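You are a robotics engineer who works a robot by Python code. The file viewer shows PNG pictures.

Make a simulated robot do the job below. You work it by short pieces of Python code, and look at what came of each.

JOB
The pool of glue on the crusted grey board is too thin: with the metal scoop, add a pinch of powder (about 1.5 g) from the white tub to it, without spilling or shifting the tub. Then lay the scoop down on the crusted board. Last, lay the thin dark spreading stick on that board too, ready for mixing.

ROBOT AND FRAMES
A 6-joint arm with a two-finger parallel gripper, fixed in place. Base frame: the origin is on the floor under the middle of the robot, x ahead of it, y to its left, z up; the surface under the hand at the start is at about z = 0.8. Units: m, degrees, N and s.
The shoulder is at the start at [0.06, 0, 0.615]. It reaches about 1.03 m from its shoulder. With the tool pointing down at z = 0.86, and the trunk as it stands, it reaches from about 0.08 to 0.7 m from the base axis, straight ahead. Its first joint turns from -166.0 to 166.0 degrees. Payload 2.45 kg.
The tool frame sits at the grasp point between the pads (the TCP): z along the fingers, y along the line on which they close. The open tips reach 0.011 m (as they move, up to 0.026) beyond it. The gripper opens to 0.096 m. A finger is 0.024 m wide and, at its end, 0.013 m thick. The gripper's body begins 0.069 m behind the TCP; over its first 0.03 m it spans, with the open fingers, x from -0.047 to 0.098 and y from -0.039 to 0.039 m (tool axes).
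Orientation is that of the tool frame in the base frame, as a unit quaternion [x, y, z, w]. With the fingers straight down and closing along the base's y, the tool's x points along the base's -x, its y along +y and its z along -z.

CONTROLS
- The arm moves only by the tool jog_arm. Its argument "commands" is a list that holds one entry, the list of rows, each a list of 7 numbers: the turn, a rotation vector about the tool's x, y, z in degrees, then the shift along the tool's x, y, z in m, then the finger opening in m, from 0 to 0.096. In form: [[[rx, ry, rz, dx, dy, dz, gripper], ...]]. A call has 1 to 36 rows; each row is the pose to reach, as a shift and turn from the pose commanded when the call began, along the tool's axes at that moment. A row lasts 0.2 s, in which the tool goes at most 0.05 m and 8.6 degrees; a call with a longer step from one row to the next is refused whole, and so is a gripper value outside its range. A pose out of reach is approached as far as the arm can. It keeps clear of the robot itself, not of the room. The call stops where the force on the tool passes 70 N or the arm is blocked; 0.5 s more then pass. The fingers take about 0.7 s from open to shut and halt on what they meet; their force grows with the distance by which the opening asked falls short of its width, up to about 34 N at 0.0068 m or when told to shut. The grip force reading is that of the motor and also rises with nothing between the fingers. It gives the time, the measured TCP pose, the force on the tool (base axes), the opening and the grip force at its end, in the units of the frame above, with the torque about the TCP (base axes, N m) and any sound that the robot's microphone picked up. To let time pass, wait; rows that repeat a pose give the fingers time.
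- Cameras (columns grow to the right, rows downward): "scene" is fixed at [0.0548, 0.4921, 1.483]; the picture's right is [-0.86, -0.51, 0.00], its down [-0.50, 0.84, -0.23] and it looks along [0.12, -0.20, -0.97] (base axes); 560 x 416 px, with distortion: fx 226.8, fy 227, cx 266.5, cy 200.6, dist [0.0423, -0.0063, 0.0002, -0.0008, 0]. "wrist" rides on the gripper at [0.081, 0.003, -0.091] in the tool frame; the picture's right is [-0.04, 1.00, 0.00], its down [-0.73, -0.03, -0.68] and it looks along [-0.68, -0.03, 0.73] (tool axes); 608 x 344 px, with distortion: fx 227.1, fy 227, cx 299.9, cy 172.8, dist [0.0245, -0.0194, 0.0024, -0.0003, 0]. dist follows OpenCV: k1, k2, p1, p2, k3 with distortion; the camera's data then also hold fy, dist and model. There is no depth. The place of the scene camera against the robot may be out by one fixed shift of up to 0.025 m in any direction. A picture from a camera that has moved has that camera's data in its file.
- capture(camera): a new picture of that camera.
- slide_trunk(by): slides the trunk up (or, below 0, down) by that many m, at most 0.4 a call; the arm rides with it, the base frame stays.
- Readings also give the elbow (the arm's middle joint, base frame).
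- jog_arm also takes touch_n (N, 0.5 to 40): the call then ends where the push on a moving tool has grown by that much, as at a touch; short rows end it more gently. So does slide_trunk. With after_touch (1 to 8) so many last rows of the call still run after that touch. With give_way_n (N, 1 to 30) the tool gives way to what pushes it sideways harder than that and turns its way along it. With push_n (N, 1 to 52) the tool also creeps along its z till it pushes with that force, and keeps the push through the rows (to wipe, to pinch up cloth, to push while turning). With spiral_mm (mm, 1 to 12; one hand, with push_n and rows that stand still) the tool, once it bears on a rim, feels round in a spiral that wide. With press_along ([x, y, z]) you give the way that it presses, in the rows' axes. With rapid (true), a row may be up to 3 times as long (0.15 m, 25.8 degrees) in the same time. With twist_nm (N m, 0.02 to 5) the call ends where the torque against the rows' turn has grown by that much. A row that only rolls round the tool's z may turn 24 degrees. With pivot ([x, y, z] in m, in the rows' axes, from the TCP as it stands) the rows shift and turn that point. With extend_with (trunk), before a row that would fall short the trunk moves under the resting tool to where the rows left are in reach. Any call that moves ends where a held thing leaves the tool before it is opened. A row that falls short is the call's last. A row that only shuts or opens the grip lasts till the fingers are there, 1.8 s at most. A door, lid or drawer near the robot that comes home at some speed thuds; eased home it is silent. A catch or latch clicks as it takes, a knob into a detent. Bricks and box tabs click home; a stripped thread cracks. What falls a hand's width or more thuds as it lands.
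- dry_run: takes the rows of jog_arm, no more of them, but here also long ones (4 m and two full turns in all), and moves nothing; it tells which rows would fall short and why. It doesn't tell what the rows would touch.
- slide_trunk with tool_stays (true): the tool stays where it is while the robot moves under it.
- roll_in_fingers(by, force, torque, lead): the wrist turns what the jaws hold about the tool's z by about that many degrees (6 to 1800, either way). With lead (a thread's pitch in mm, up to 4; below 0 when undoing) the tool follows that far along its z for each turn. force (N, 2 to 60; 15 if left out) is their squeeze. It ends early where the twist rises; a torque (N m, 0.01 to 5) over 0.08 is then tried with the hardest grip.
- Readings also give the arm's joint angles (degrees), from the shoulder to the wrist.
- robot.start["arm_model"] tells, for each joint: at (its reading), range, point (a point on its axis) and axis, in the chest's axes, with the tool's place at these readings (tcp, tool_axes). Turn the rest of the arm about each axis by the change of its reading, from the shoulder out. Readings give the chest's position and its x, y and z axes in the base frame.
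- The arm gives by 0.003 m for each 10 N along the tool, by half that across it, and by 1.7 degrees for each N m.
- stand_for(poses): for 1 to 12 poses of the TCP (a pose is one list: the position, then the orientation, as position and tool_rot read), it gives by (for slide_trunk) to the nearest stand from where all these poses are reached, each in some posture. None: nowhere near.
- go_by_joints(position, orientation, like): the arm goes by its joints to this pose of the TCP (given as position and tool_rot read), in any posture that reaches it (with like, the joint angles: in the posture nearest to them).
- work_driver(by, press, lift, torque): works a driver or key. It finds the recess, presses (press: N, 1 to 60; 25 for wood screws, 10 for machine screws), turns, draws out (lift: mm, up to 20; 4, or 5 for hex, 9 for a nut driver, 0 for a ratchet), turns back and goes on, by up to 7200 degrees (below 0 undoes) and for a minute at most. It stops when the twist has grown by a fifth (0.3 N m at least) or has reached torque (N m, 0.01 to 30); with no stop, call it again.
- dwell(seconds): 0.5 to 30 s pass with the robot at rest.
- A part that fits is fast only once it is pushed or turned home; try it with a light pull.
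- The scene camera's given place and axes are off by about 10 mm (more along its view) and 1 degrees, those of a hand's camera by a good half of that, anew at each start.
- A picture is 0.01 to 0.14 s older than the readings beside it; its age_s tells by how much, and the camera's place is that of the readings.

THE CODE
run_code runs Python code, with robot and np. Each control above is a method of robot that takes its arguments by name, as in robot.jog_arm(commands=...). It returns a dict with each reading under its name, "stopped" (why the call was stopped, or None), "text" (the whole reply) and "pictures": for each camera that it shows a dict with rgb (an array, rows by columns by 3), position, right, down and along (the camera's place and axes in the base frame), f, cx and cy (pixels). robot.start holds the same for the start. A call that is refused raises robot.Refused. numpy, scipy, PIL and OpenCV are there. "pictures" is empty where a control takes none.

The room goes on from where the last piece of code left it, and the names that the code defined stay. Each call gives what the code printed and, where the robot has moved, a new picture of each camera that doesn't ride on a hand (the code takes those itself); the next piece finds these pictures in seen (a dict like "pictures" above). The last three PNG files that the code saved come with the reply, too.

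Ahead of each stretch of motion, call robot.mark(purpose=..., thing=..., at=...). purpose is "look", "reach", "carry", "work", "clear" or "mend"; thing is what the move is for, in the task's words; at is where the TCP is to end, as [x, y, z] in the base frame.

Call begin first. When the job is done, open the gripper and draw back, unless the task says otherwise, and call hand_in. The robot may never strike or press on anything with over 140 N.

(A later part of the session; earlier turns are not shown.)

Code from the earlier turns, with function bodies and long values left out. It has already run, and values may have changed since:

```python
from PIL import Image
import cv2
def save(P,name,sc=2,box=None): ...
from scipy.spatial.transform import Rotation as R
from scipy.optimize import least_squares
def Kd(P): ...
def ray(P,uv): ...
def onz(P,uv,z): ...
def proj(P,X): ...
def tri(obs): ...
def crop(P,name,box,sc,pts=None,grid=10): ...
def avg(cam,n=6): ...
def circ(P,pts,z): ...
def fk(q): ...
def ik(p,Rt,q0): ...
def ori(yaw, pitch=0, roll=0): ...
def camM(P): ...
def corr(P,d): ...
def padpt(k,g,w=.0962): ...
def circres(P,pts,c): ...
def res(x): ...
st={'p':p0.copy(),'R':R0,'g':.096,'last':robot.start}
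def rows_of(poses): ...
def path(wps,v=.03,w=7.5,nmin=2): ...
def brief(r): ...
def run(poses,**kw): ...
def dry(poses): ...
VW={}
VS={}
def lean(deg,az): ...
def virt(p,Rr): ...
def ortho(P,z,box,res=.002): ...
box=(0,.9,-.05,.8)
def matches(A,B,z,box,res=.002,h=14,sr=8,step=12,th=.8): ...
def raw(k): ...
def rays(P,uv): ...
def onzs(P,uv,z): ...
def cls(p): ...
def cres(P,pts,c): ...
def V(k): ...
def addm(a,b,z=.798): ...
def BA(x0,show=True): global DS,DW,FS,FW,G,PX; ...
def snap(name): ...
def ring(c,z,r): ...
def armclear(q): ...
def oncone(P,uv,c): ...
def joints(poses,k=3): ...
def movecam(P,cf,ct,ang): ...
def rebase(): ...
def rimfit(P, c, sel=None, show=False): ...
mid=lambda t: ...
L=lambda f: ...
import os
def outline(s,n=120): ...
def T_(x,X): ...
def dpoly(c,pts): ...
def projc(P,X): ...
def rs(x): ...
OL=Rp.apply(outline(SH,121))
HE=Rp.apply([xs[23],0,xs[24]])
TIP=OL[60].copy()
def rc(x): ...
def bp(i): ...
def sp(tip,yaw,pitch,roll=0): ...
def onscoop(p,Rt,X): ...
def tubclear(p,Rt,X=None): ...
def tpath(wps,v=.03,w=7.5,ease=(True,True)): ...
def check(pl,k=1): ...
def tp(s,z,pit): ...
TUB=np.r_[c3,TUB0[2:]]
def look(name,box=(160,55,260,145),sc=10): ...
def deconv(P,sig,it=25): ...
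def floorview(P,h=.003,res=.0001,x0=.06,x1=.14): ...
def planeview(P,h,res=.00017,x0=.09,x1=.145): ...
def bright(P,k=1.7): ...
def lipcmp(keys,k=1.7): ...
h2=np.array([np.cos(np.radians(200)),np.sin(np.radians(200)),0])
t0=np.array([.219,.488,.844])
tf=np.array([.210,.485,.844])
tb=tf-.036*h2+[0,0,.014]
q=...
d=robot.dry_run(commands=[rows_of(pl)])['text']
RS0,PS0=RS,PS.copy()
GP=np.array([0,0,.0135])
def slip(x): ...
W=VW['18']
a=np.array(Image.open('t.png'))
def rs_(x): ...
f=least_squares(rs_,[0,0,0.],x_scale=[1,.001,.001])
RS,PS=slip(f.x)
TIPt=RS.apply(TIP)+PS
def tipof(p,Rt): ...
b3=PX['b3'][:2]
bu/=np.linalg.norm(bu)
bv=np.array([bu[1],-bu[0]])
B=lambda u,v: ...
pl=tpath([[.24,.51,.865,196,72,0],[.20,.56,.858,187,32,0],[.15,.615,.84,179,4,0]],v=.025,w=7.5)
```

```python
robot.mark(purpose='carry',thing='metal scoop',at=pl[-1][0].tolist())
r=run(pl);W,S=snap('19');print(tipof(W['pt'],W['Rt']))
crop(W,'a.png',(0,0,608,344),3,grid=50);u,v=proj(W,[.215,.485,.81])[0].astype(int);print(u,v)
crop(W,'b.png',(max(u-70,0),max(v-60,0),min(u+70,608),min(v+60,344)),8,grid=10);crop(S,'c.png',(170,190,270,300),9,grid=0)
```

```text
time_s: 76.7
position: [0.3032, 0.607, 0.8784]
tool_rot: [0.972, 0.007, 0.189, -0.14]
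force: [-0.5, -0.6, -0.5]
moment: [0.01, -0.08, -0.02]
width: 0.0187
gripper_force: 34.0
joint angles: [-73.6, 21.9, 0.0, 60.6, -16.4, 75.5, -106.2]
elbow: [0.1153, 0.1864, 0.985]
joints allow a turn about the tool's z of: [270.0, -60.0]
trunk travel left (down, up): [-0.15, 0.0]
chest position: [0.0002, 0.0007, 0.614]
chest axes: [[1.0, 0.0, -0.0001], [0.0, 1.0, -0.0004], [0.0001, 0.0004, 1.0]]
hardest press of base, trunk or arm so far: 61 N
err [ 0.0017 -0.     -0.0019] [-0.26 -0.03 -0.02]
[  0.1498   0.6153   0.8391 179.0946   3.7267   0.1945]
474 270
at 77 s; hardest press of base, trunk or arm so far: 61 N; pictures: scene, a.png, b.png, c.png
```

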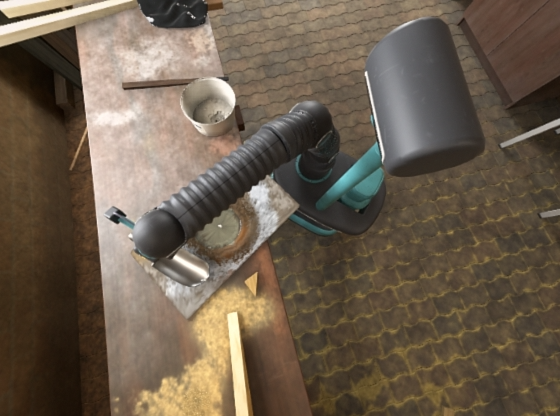

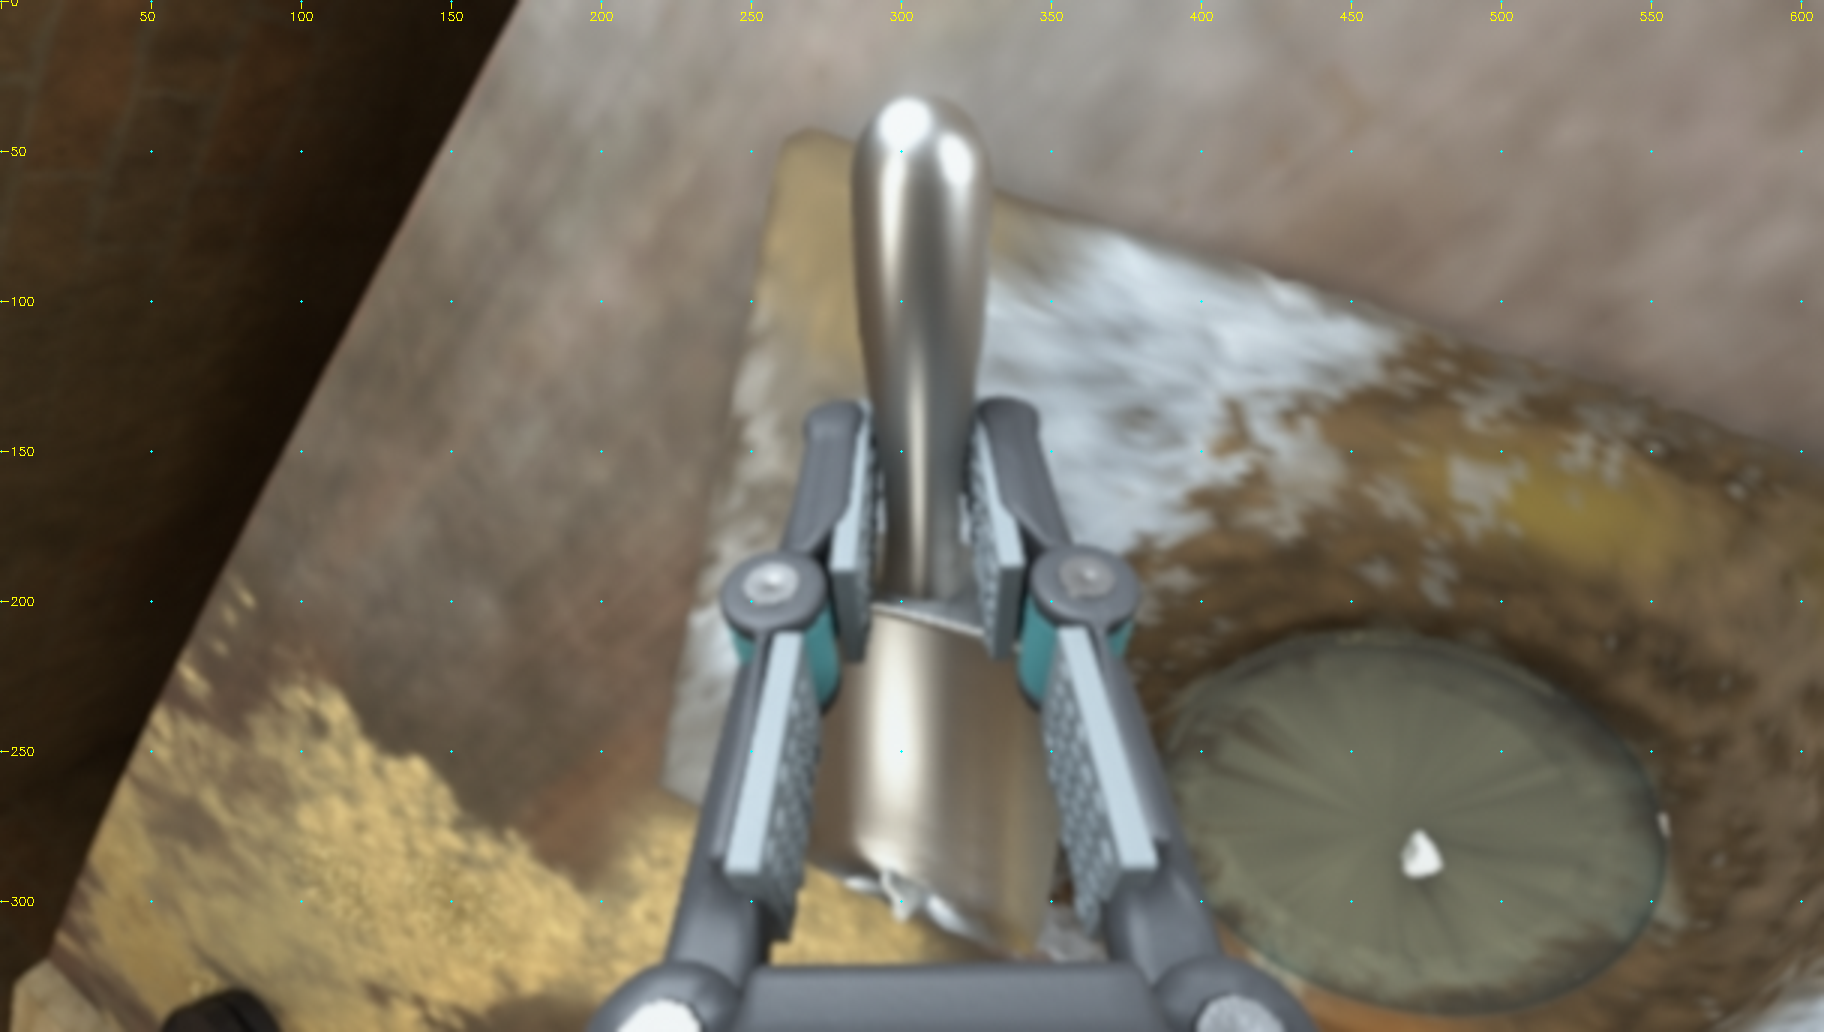

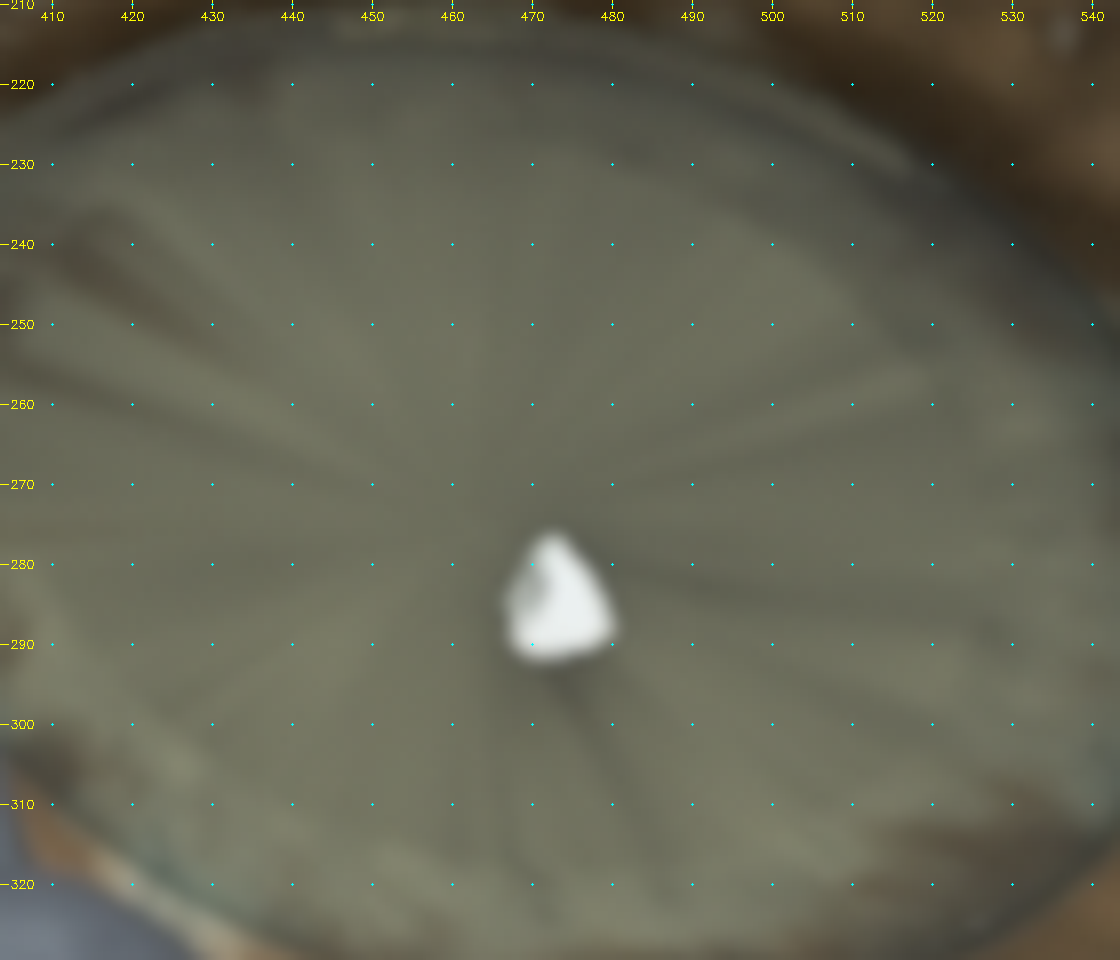

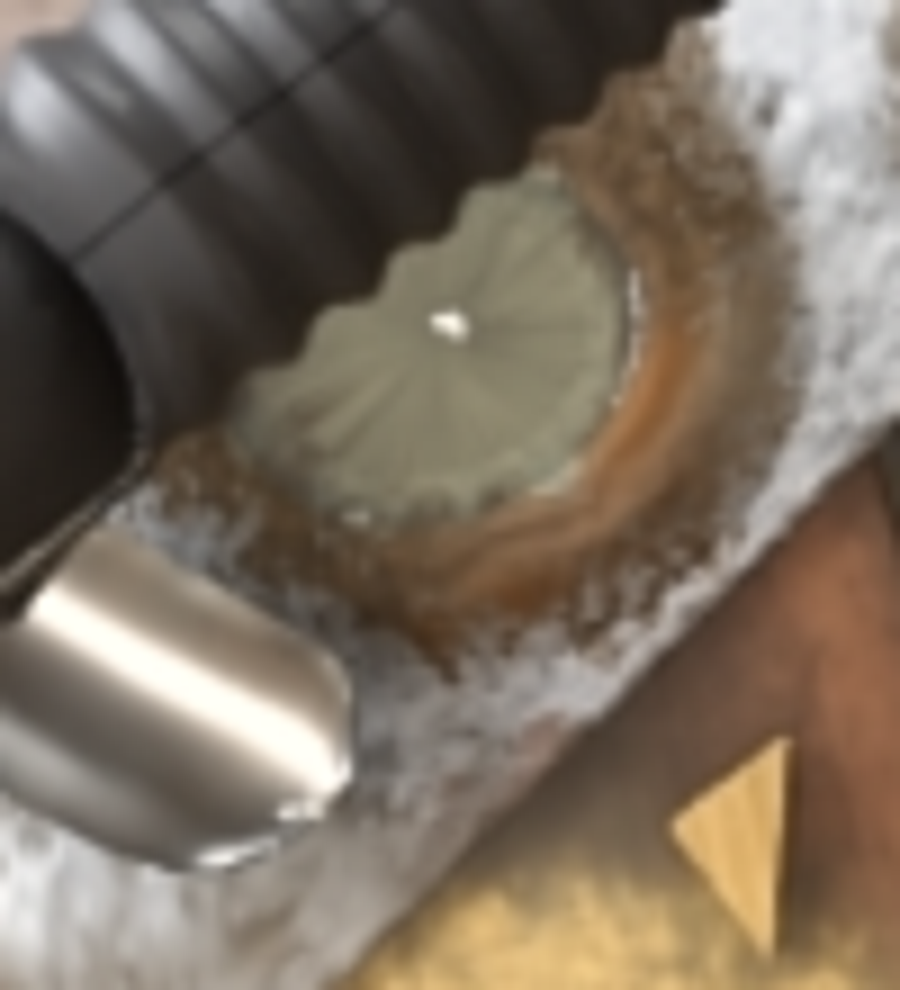

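```python
Wa=dict(W,rgb=avg('wrist',16)['rgb']);g=deconv(Wa,1.0,15);g['rgb']=((g['rgb']/255.)**1.6*255).astype(np.uint8)
crop(g,'a.png',(262,272,342,322),15,grid=10)
Sa=dict(S,rgb=avg('scene',16)['rgb'])
d=(Sa['rgb'].astype(float).mean(2)+10)/(VS['0']['rgb'].astype(float).mean(2)+10);d=d.astype(np.float32);d=d/cv2.medianBlur(d,5)
crop(dict(rgb=np.dstack([((d-1)*400+128).clip(0,255).astype(np.uint8)]*3)),'b.png',(100,100,320,330),5,grid=0)
crop(Sa,'t1.png',(185,265,215,295),20,grid=0);crop(Sa,'t2.png',(205,211,235,241),20,grid=0)
o=ortho(deconv(Wa,1.0,12),.812,(.19,.22,.47,.5),.00005)[0][:600,:600]
Image.fromarray(np.hstack([L('t1.png'),L('t2.png'),o])).save('c.png');os.remove('t1.png');os.remove('t2.png')
print(tri([(W,(473,285)),(S,(219.5,225.7))]))
for f in 'abc': Image.open(f+'.png').copy().save(f+'.png')
```

```text
(array([0.204 , 0.4819, 0.8128]), [0.0018, 0.0018])
at 77 s; hardest press of base, trunk or arm so far: 61 N; pictures: a.png, b.png, c.png
```

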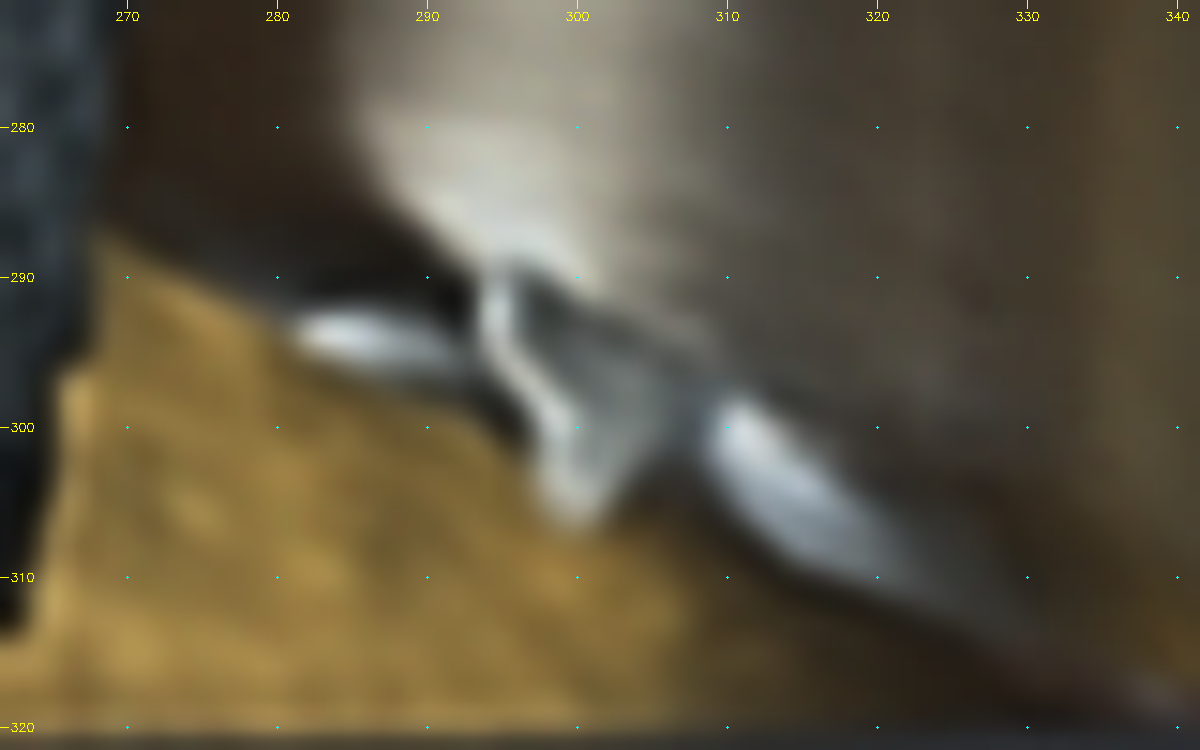

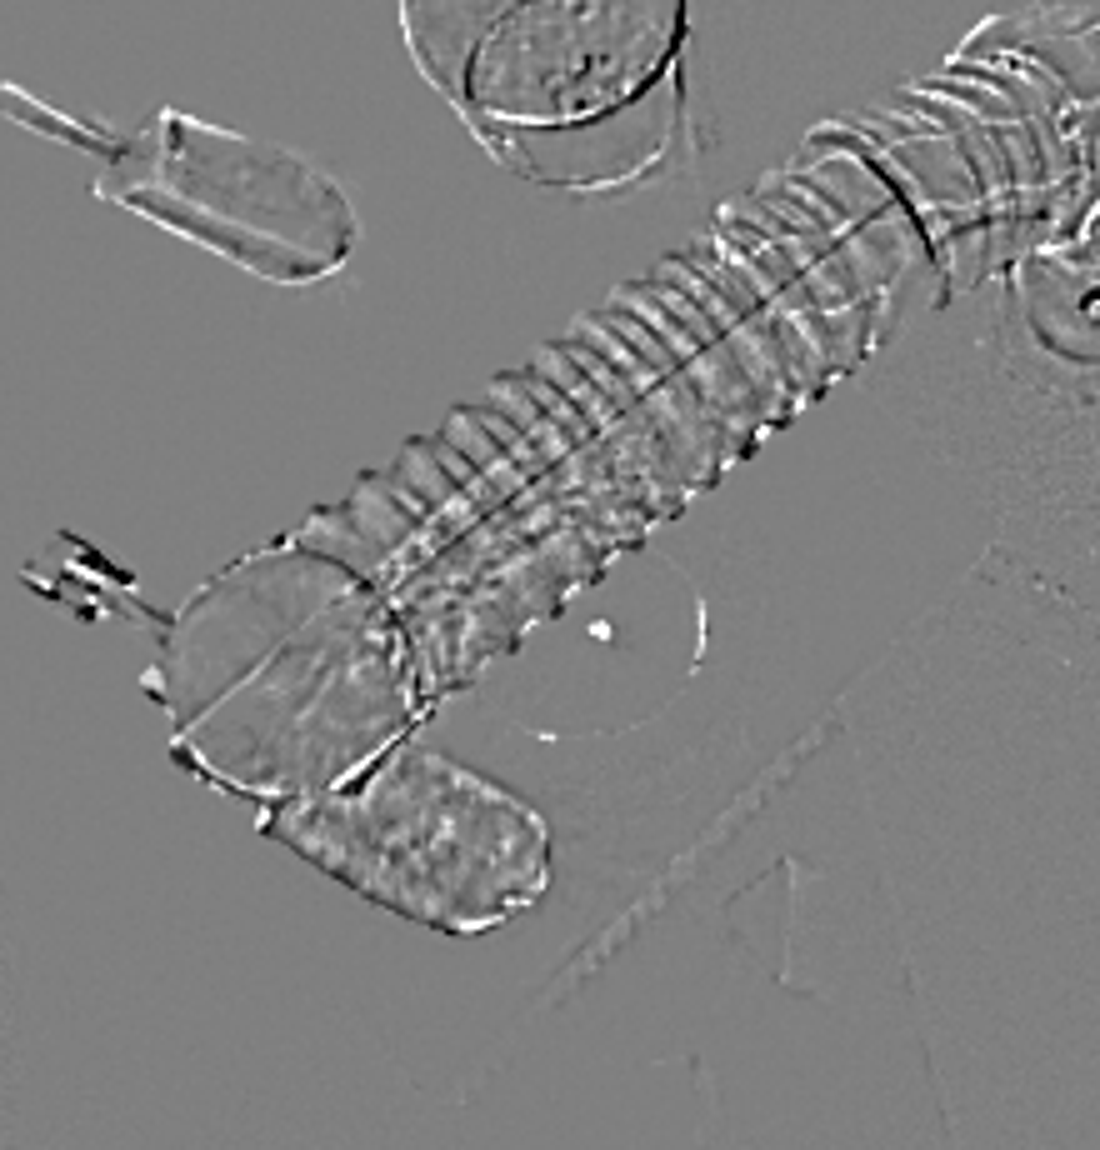

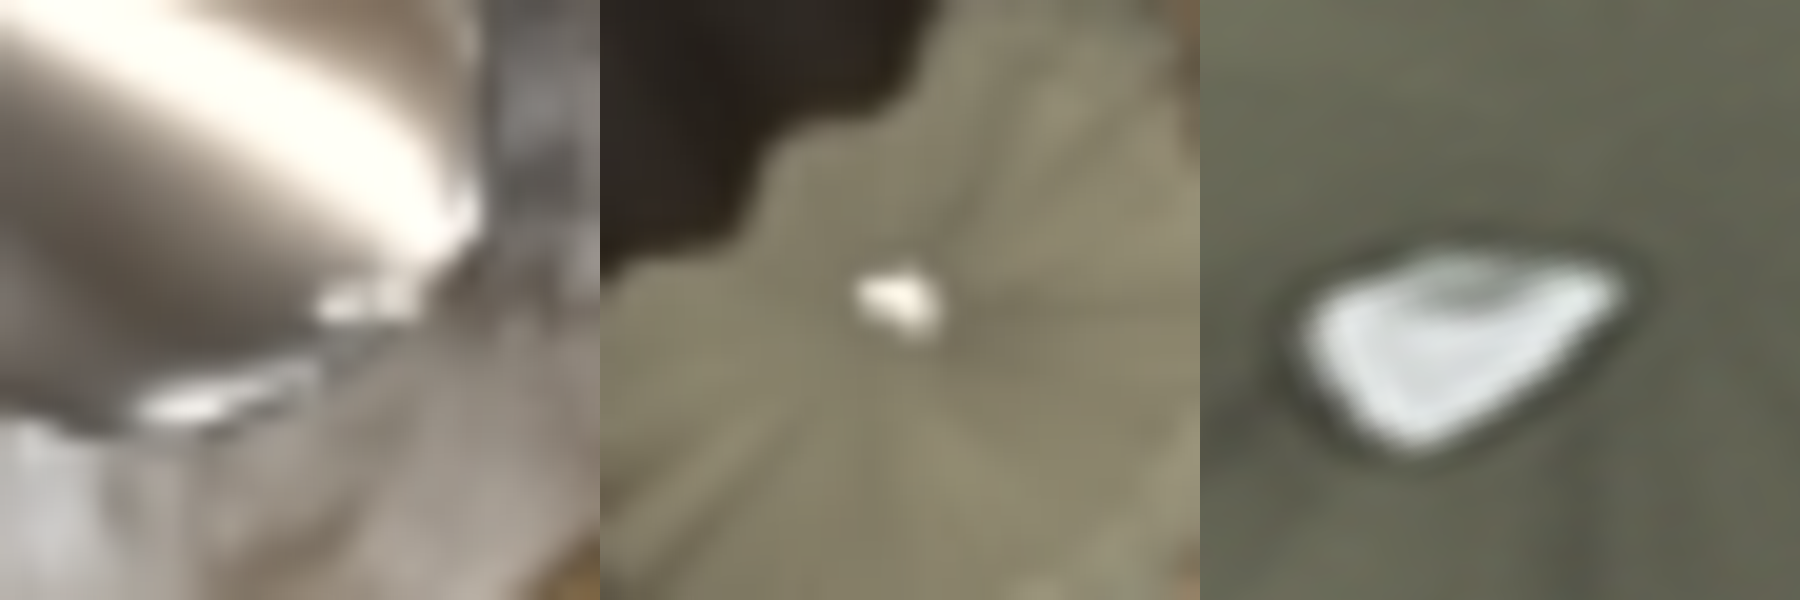

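```python
def ratio(a,b,sig=4):
    d=np.log((a['rgb'].astype(np.float32).mean(2)+5)/(b['rgb'].astype(np.float32).mean(2)+5))
    from scipy.ndimage import median_filter
    return d-median_filter(d,11)
rows=[[],[],[]]
for k in ('12','13','16b','17','18','19'):
    crop(VS[k],'t.png',(188,200,248,256),5,grid=0);rows[0].append(L('t.png'))
    crop(dict(rgb=np.dstack([(ratio(VS[k],VS['0'])*1200+128).clip(0,255).astype(np.uint8)]*3)),'t.png',(188,200,248,256),5,grid=0);rows[1].append(L('t.png'))
    a=VS[k]['rgb'].astype(float);print(k,a[232:240,212:222].mean((0,1)).round(1),(a[232:240,212:222].mean((0,1))/a[250:258,215:230].mean((0,1))).round(3))
for k in ('1','4','7','9','10','11'):
    crop(dict(rgb=np.dstack([(ratio(VS[k],VS['0'])*1200+128).clip(0,255).astype(np.uint8)]*3)),'t.png',(188,200,248,256),5,grid=0);rows[2].append(L('t.png'))
Image.fromarray(np.vstack([np.hstack(r) for r in rows])).save('t.png')
bx=(.12,.30,.40,.58)
Image.fromarray(np.hstack([bright(dict(rgb=ortho(P,.806,bx,.0003)[0]),1.5)['rgb'] for P in (VW['6'],VW['19'],VS['0'])])).save('a.png')
```

```text
12 [141.7 134.6 109.1] [1.095 1.365 1.553]
13 [139.4 132.4 107.4] [1.084 1.353 1.54 ]
16b [136.9 130.4 106. ] [1.067 1.333 1.519]
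17 [140.  133.1 109.2] [1.086 1.354 1.557]
18 [139.5 132.9 107.9] [1.085 1.354 1.54 ]
19 [133.4 127.  103.8] [1.261 1.592 1.852]
at 77 s; hardest press of base, trunk or arm so far: 61 N; pictures: t.png, a.png
```

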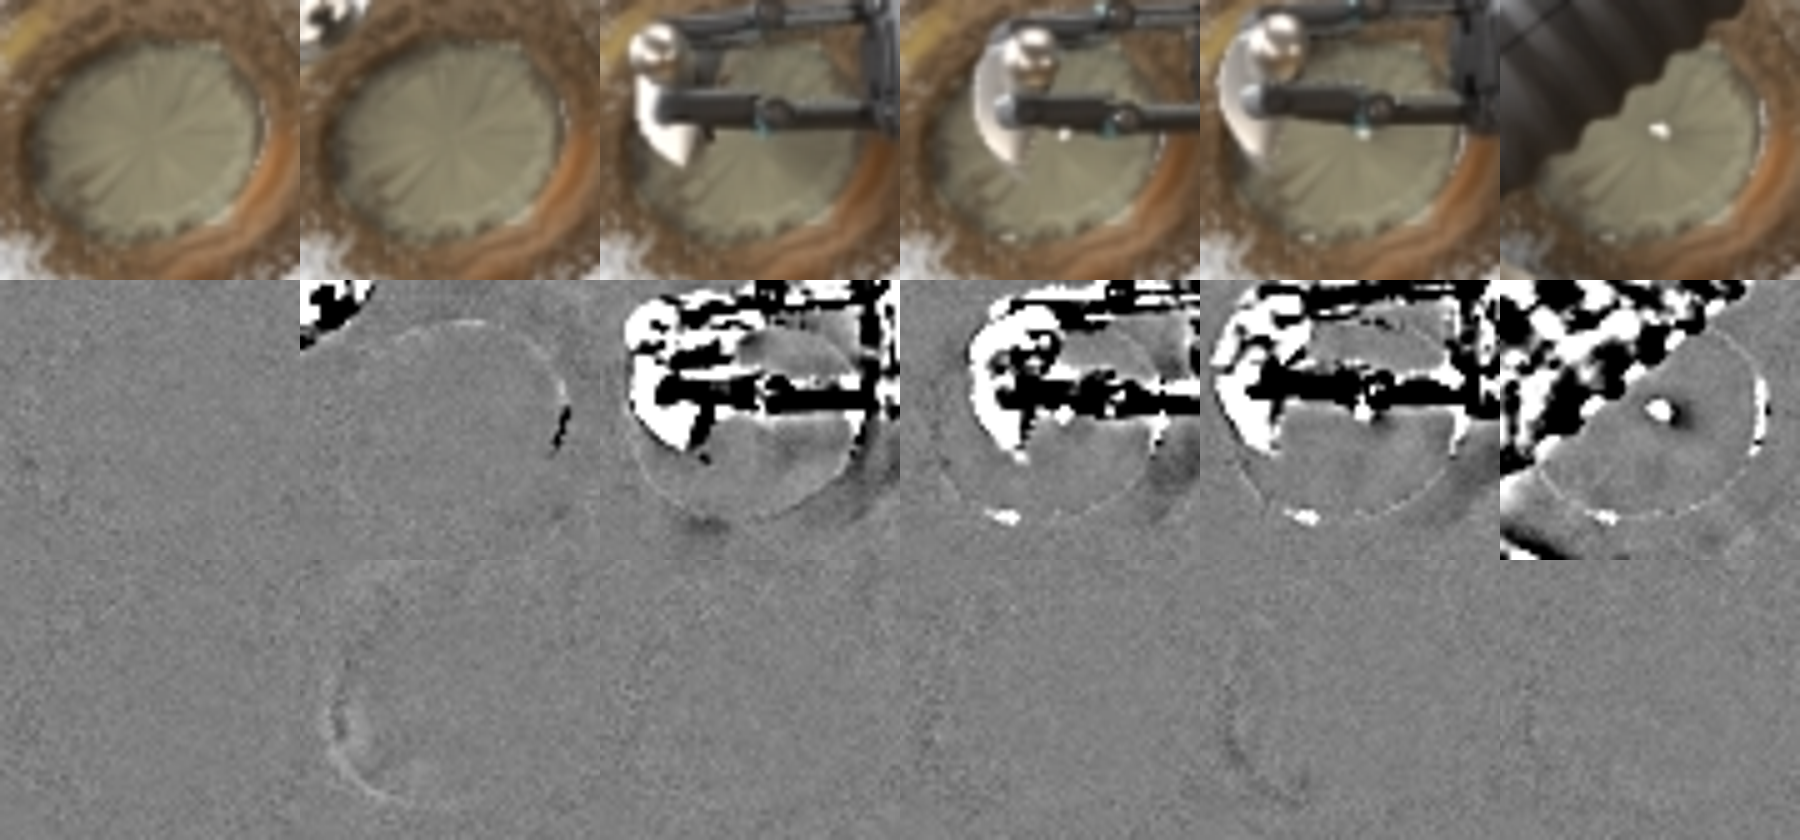

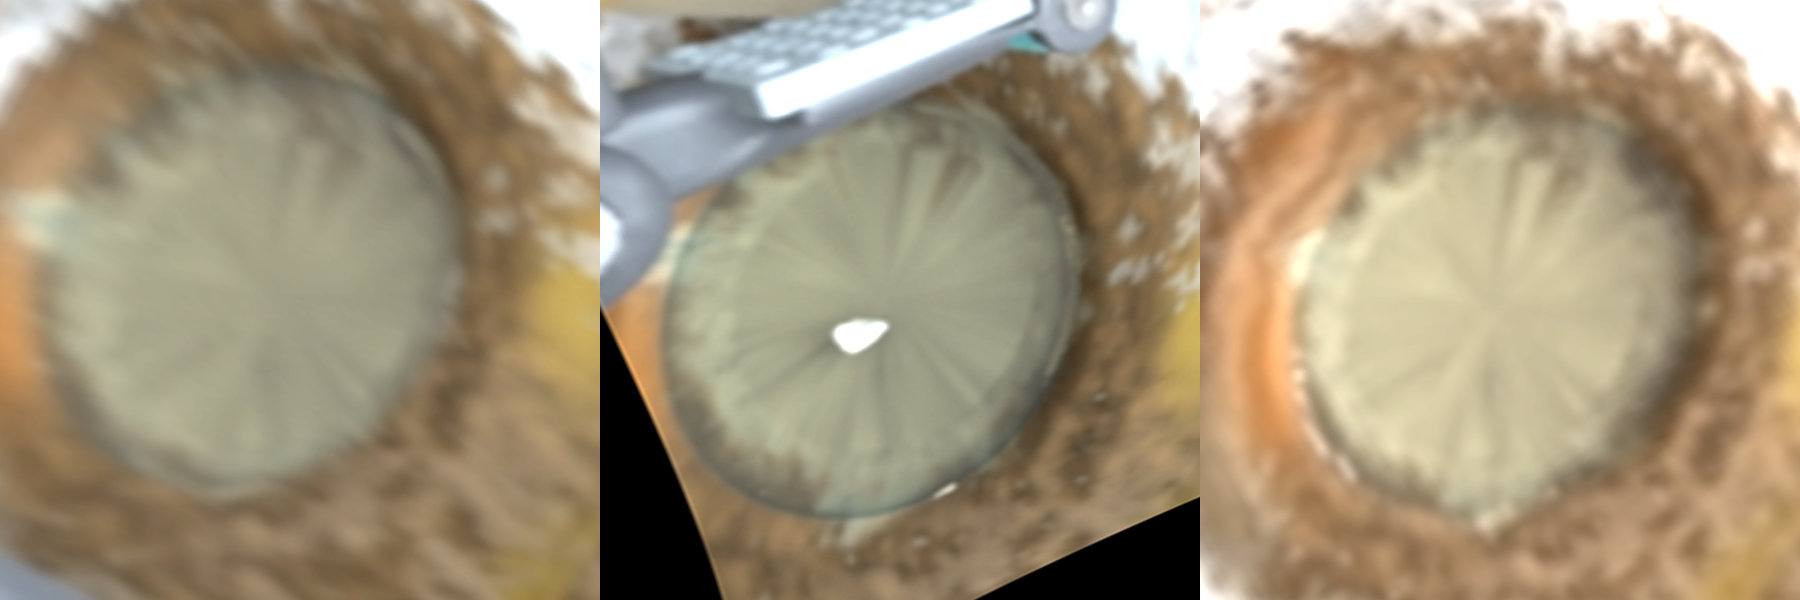

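```python
def slip(x):
    Q=R.from_rotvec([0,np.radians(x[0]),0]);return Q*RS0*R.from_euler('x',0),GP+Q.apply(PS0-GP)+[x[1],0,x[2]]
def fitslip(W,lip,plate,x0=(5,0,0)):
    global RS,PS,TIPt
    def rs_(x):
        a,b=slip(x);o=W['pt']+W['Rt'].apply(a.apply(OL)+b)
        return np.r_[dpoly(proj(W,o),lip),dpoly(proj(W,o[[0,-1]]),plate),x[1:]/.001]
    f=least_squares(rs_,np.array(x0,float),x_scale=[1,.001,.001]);print(f.x,f.fun.round(1))
    RS,PS=slip(f.x);TIPt=RS.apply(TIP)+PS;print('tip',tipof(W['pt'],W['Rt']))
fitslip(VW['19'],[(268,287),(280,294),(292,299),(314,309),(325,313.5),(335,318.5),(352,280)],[(291,202.5),(325,210)])
W,S=VW['19'],VS['19'];o=onscoop(W['pt'],W['Rt'],OL)
crop(W,'a.png',(230,180,390,344),6,pts=proj(W,o));crop(S,'b.png',(145,235,220,295),12,pts=proj(S,o))
crop(bright(VS['19'],1.1),'c.png',(175,72,245,140),14,pts=proj(S,[tp(s,.8155,0)[:3] for s in (-.03,0,.01,.037,.05)]))
```

```text
[5.9167 0.001  0.0001] [ 3.8  3.1  2.7 -0.1 -2.2 -6.2 -1.1  0.7  0.3  1.   0.1]
tip [  0.1518   0.6174   0.8322 178.4078   6.0897  -0.0224]
at 77 s; hardest press of base, trunk or arm so far: 61 N; pictures: a.png, b.png, c.png
```

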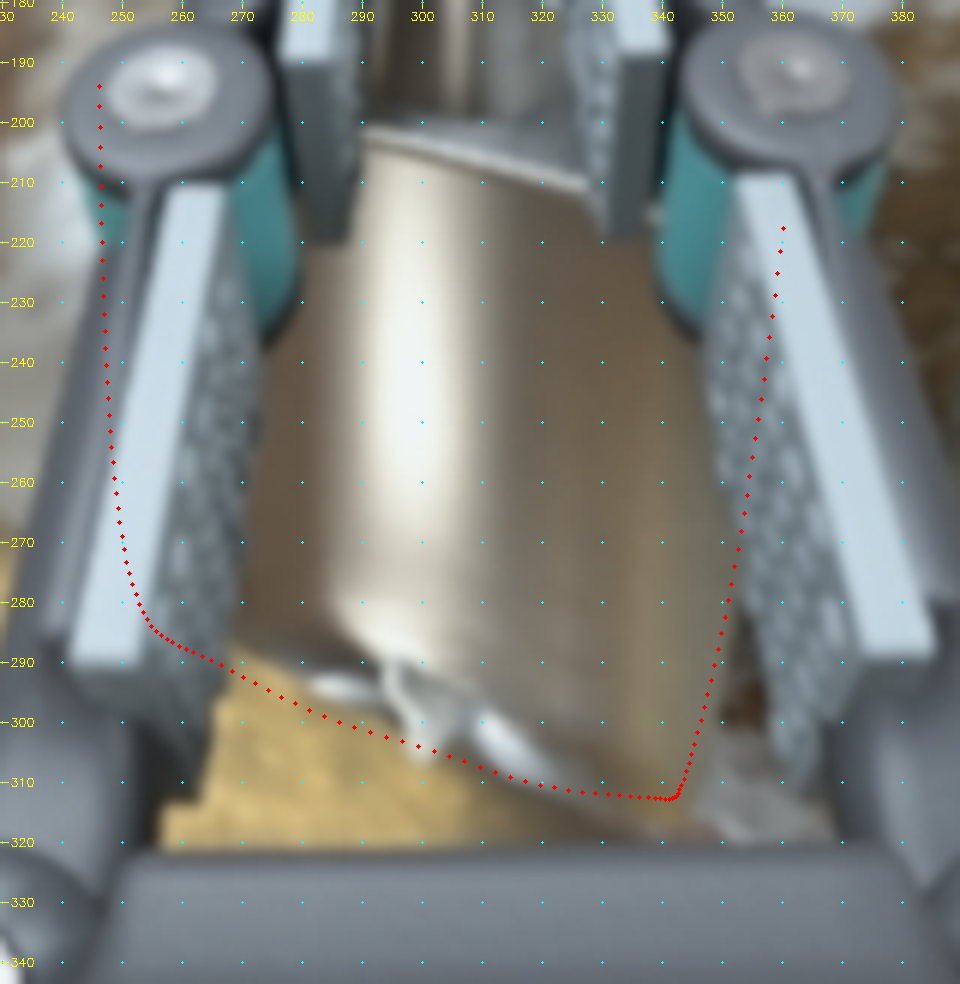

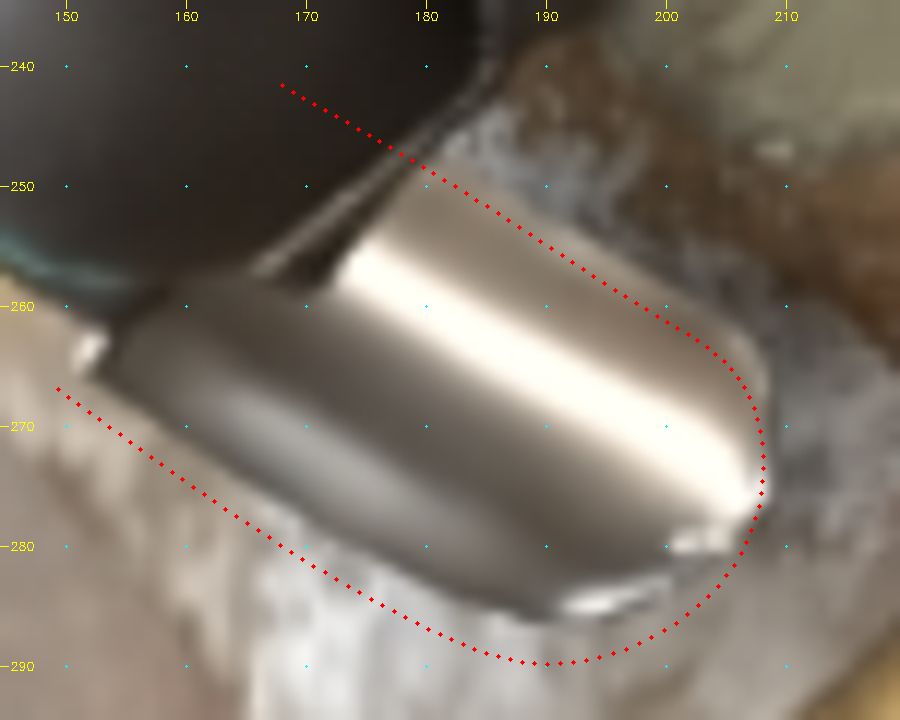

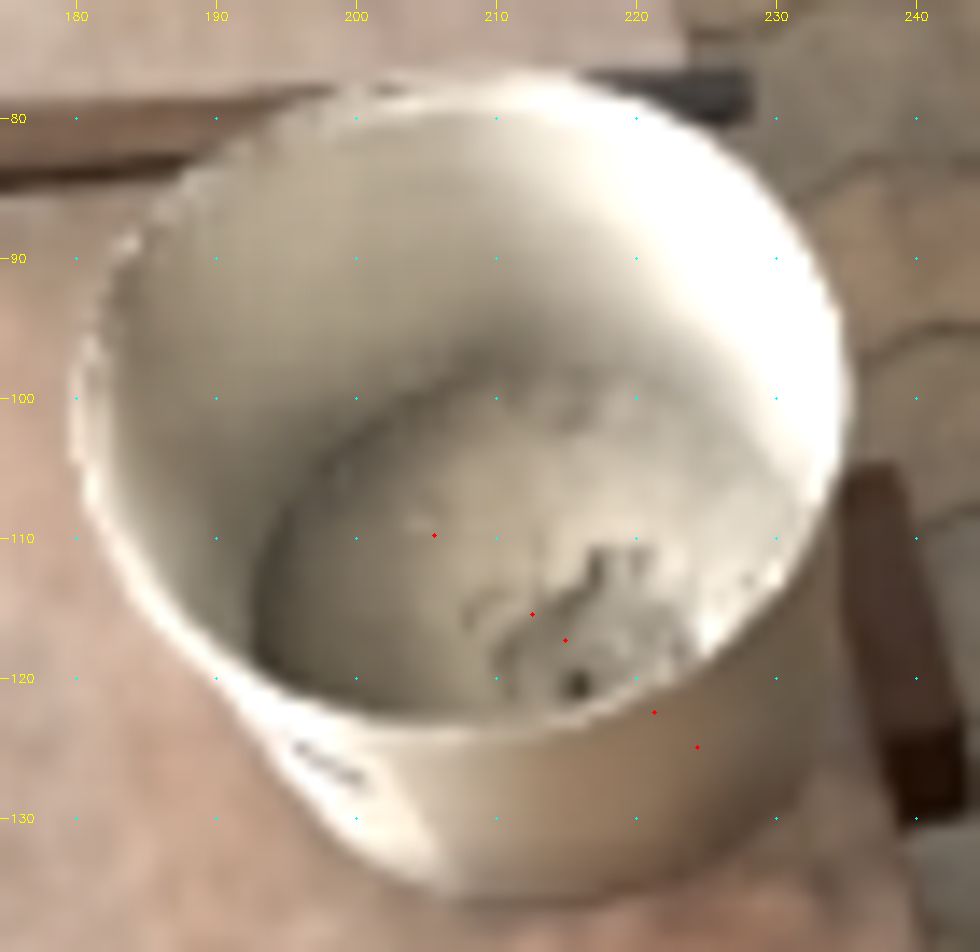

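```python
for k in ('W19','W13','W11','W7'):
    ms=matches(VS['0'],V(k),.8044,box,th=.88);mb=[m for m in ms if cls(m[2])==1]
    ms2=matches(VS['0'],V(k),.7992,box,th=.88);mt=[m for m in ms2 if cls(m[2])==0]
    print(k,len(mb),np.median([m[3] for m in mb],0) if mb else None,len(mt),np.median([m[3] for m in mt],0))
def slip(x):
    Q=R.from_rotvec(np.radians([0,x[0],x[4]]));A=RS0*R.from_euler('x',x[3],degrees=True)*RS0.inv();Q=Q*A
    return Q*RS0,GP+Q.apply(PS0-GP)+[x[1],0,x[2]]
def fitslip(W,lip,plate,S=None,spts=None,x0=(5,0,0,0,0,0,0),hend=(307.5,56)):
    global RS,PS,TIPt
    def rs_(x):
        a,b=slip(x);o=W['pt']+W['Rt'].apply(a.apply(OL)+b);he=W['pt']+W['Rt'].apply(a.apply(HE)+b)
        return np.r_[dpoly(proj(W,o),lip),dpoly(proj(W,o[[0,-1]]),plate),proj(W,he)[0]-hend,dpoly(proj(S,o)+x[5:7],spts)*1.5 if S else [],x[1:3]/.001,x[3]/5,x[4]/1,x[5:7]/1.5]
    f=least_squares(rs_,np.array(x0,float),x_scale=[1,.001,.001,1,1,1,1]);print(f.x,f.fun.round(1))
    RS,PS=slip(f.x);TIPt=RS.apply(TIP)+PS;print('tip',tipof(W['pt'],W['Rt']))
fitslip(W,[(268,287),(280,294),(292,299),(314,309),(325,313.5),(335,318.5),(352,280)],[(291,202.5),(325,210)],S,[(182,247),(195,254),(205,260.5),(208.6,268),(208.5,276),(203,282),(190,286.3),(175,280),(160,271),(151,265)])
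o=onscoop(W['pt'],W['Rt'],OL)
crop(W,'a.png',(230,180,390,344),6,pts=proj(W,o));crop(S,'b.png',(145,235,220,295),12,pts=proj(S,o))
```

```text
W19 0 None 16 [-0.0014  0.0054  0.    ]
W13 23 [-0.0004  0.0027  0.    ] 52 [-0.001   0.0028  0.    ]
W11 19 [ 0.0002 -0.0007  0.    ] 72 [-0.0002 -0.0001  0.    ]
W7 8 [0.0023 0.0009 0.    ] 38 [0.0012 0.0007 0.    ]
[ 5.3412 -0.0001  0.0009  5.6961 -0.9732  0.336  -2.6049] [-0.2 -0.   1.4  0.6  0.5 -2.1 -0.6  0.2  1.5 -1.4 -0.8 -0.2 -1.5 -0.3  1.  -0.4  0.2 -0.5  0.3 -0.2 -0.5 -0.1  0.9  1.1 -1.   0.2 -1.7]
tip [  0.1509   0.6129   0.8318 179.4571   5.8121   6.1164]
at 77 s; hardest press of base, trunk or arm so far: 61 N; pictures: a.png, b.png
```

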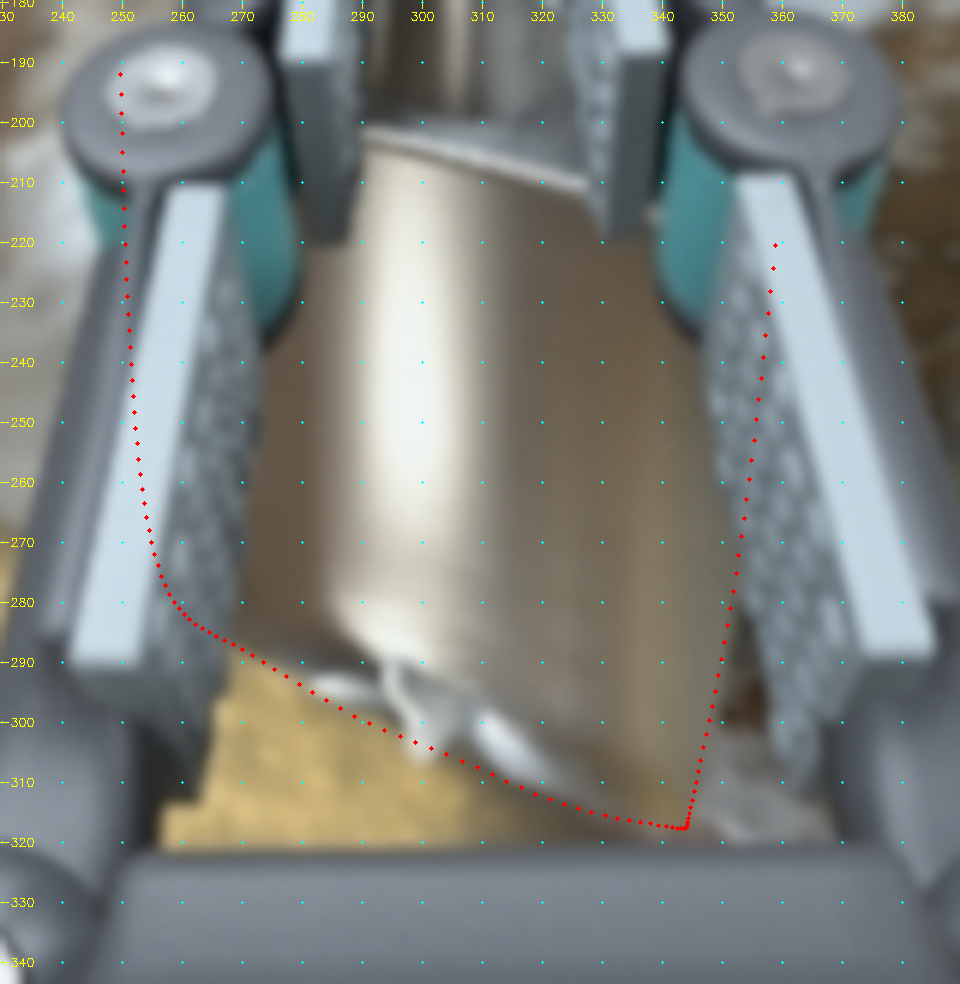

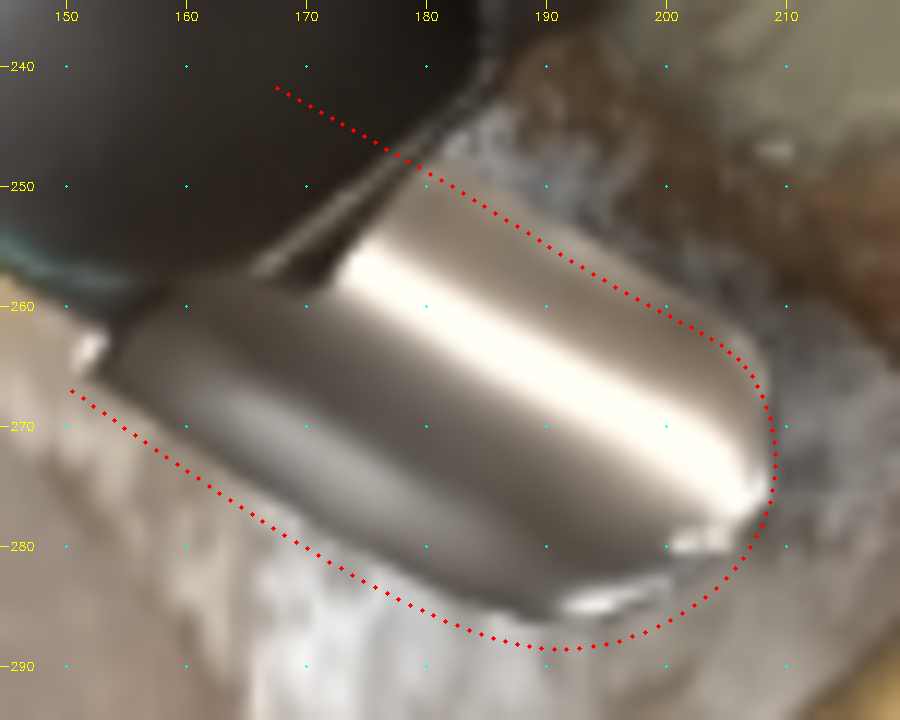

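```python
W=VW['19'];st['p']=st['p']+np.array([.0005,0,-.0012]);st['R']=W['Rt']
pl=tpath([[.21,.53,.885,177,7,3],[.36,.32,.925,172,27,0],[.405,.225,.915,170,43,0],tp(0,.89,50),tp(.003,.86,52)],v=.032,w=7);check(pl,2)
d=robot.dry_run(commands=[rows_of(pl)])['text'];print(d)
if 'every row is in reach' in d and min(tubclear(p,Rr) for p,Rr,_ in pl)>.022:
    robot.mark(purpose='carry',thing='metal scoop',at=pl[-1][0].tolist())
    r=run(pl);W,S=snap('20');print(tipof(W['pt'],W['Rt']));o=onscoop(W['pt'],W['Rt'],OL);RP=ring(TUB,TUB[2],TUB[3])
    crop(bright(W,1.5),'a.png',(230,180,390,344),6,pts=proj(W,o));crop(S,'b.png',(160,50,250,140),10,pts=proj(S,np.r_[o,RP]))
```

```text
0 [  0.158   0.603   0.84  179.16    5.834   5.684] [ -73.   21.    0.   61.  -16.   76. -107.] 0.0 [0.237 0.235] 0.989 scoop 0.3121 body 0.302 low 0.8335
2 [  0.187   0.563   0.869 177.923   6.331   3.98 ] [ -68.   16.    0.   64.  -14.   75. -110.] 0.0 [0.245 0.235] 1.004 scoop 0.2623 body 0.256 low 0.8634
4 [  0.219   0.518   0.889 176.668   7.363   2.719] [ -63.   11.    0.   68.  -13.   74. -114.] 0.0 [0.258 0.236] 1.015 scoop 0.2105 body 0.208 low 0.8836
6 [  0.255   0.47    0.903 175.465  10.173   1.704] [ -58.    6.    0.   71.  -13.   72. -119.] 0.0 [0.274 0.238] 1.023 scoop 0.1616 body 0.165 low 0.8984
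8 [  0.292   0.421   0.915 174.293  14.83    0.828] [ -52.    2.    0.   74.  -13.   69. -124.] 0.0 [0.292 0.244] 1.028 scoop 0.1215 body 0.135 low 0.9113
10 [  0.329   0.371   0.922 173.129  20.731   0.218] [ -46.   -2.    0.   77.  -15.   65. -129.] 0.0 [0.312 0.252] 1.031 scoop 0.0863 body 0.127 low 0.9205
12 [  0.361   0.318   0.925 171.95   27.279   0.   ] [ -41.   -6.    0.   81.  -16.   59. -135.] 0.0 [0.332 0.259] 1.032 scoop 0.0489 body 0.138 low 0.9243
14 [  0.391   0.259   0.921 170.461  36.204   0.   ] [ -35.  -12.    0.   88.  -18.   51. -139.] 0.0 [0.357 0.263] 1.029 scoop 0.0344 body 0.147 low 0.9211
16 [  0.411   0.205   0.901 170.     48.022   0.   ] [ -30.  -20.    0.  100.  -25.   37. -140.] 0.0 [0.386 0.244] 1.019 scoop 0.047 body 0.122 low 0.9008
18 [  0.41    0.201   0.86  170.     52.      0.   ] [ -31.  -23.    0.  110.  -36.   29. -129.] 0.0 [0.396 0.203] 1.012 scoop 0.0342 body 0.082 low 0.86
every row is in reach
time_s: 81.4
position: [0.4754, 0.1808, 0.9983]
tool_rot: [0.817, 0.012, 0.562, -0.127]
force: [0.0, 0.3, -1.4]
moment: [0.01, -0.02, 0.0]
width: 0.0187
gripper_force: 33.4
joint angles: [-31.6, -23.8, 0.0, 110.7, -37.1, 28.7, -128.3]
elbow: [-0.0524, -0.0675, 1.0133]
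joints allow a turn about the tool's z of: [300.0, -40.0]
trunk travel left (down, up): [-0.15, 0.0]
chest position: [0.0002, 0.0006, 0.614]
chest axes: [[1.0, 0.0, 0.0], [0.0, 1.0, -0.0001], [0.0, 0.0001, 1.0]]
hardest press of base, trunk or arm so far: 61 N
err [-0.003  -0.0007 -0.0025] [-0.03 -0.1   0.01]
[  0.408    0.2007   0.8573 170.3408  51.8282   0.082 ]
at 82 s; hardest press of base, trunk or arm so far: 61 N; pictures: scene, a.png, b.png
```

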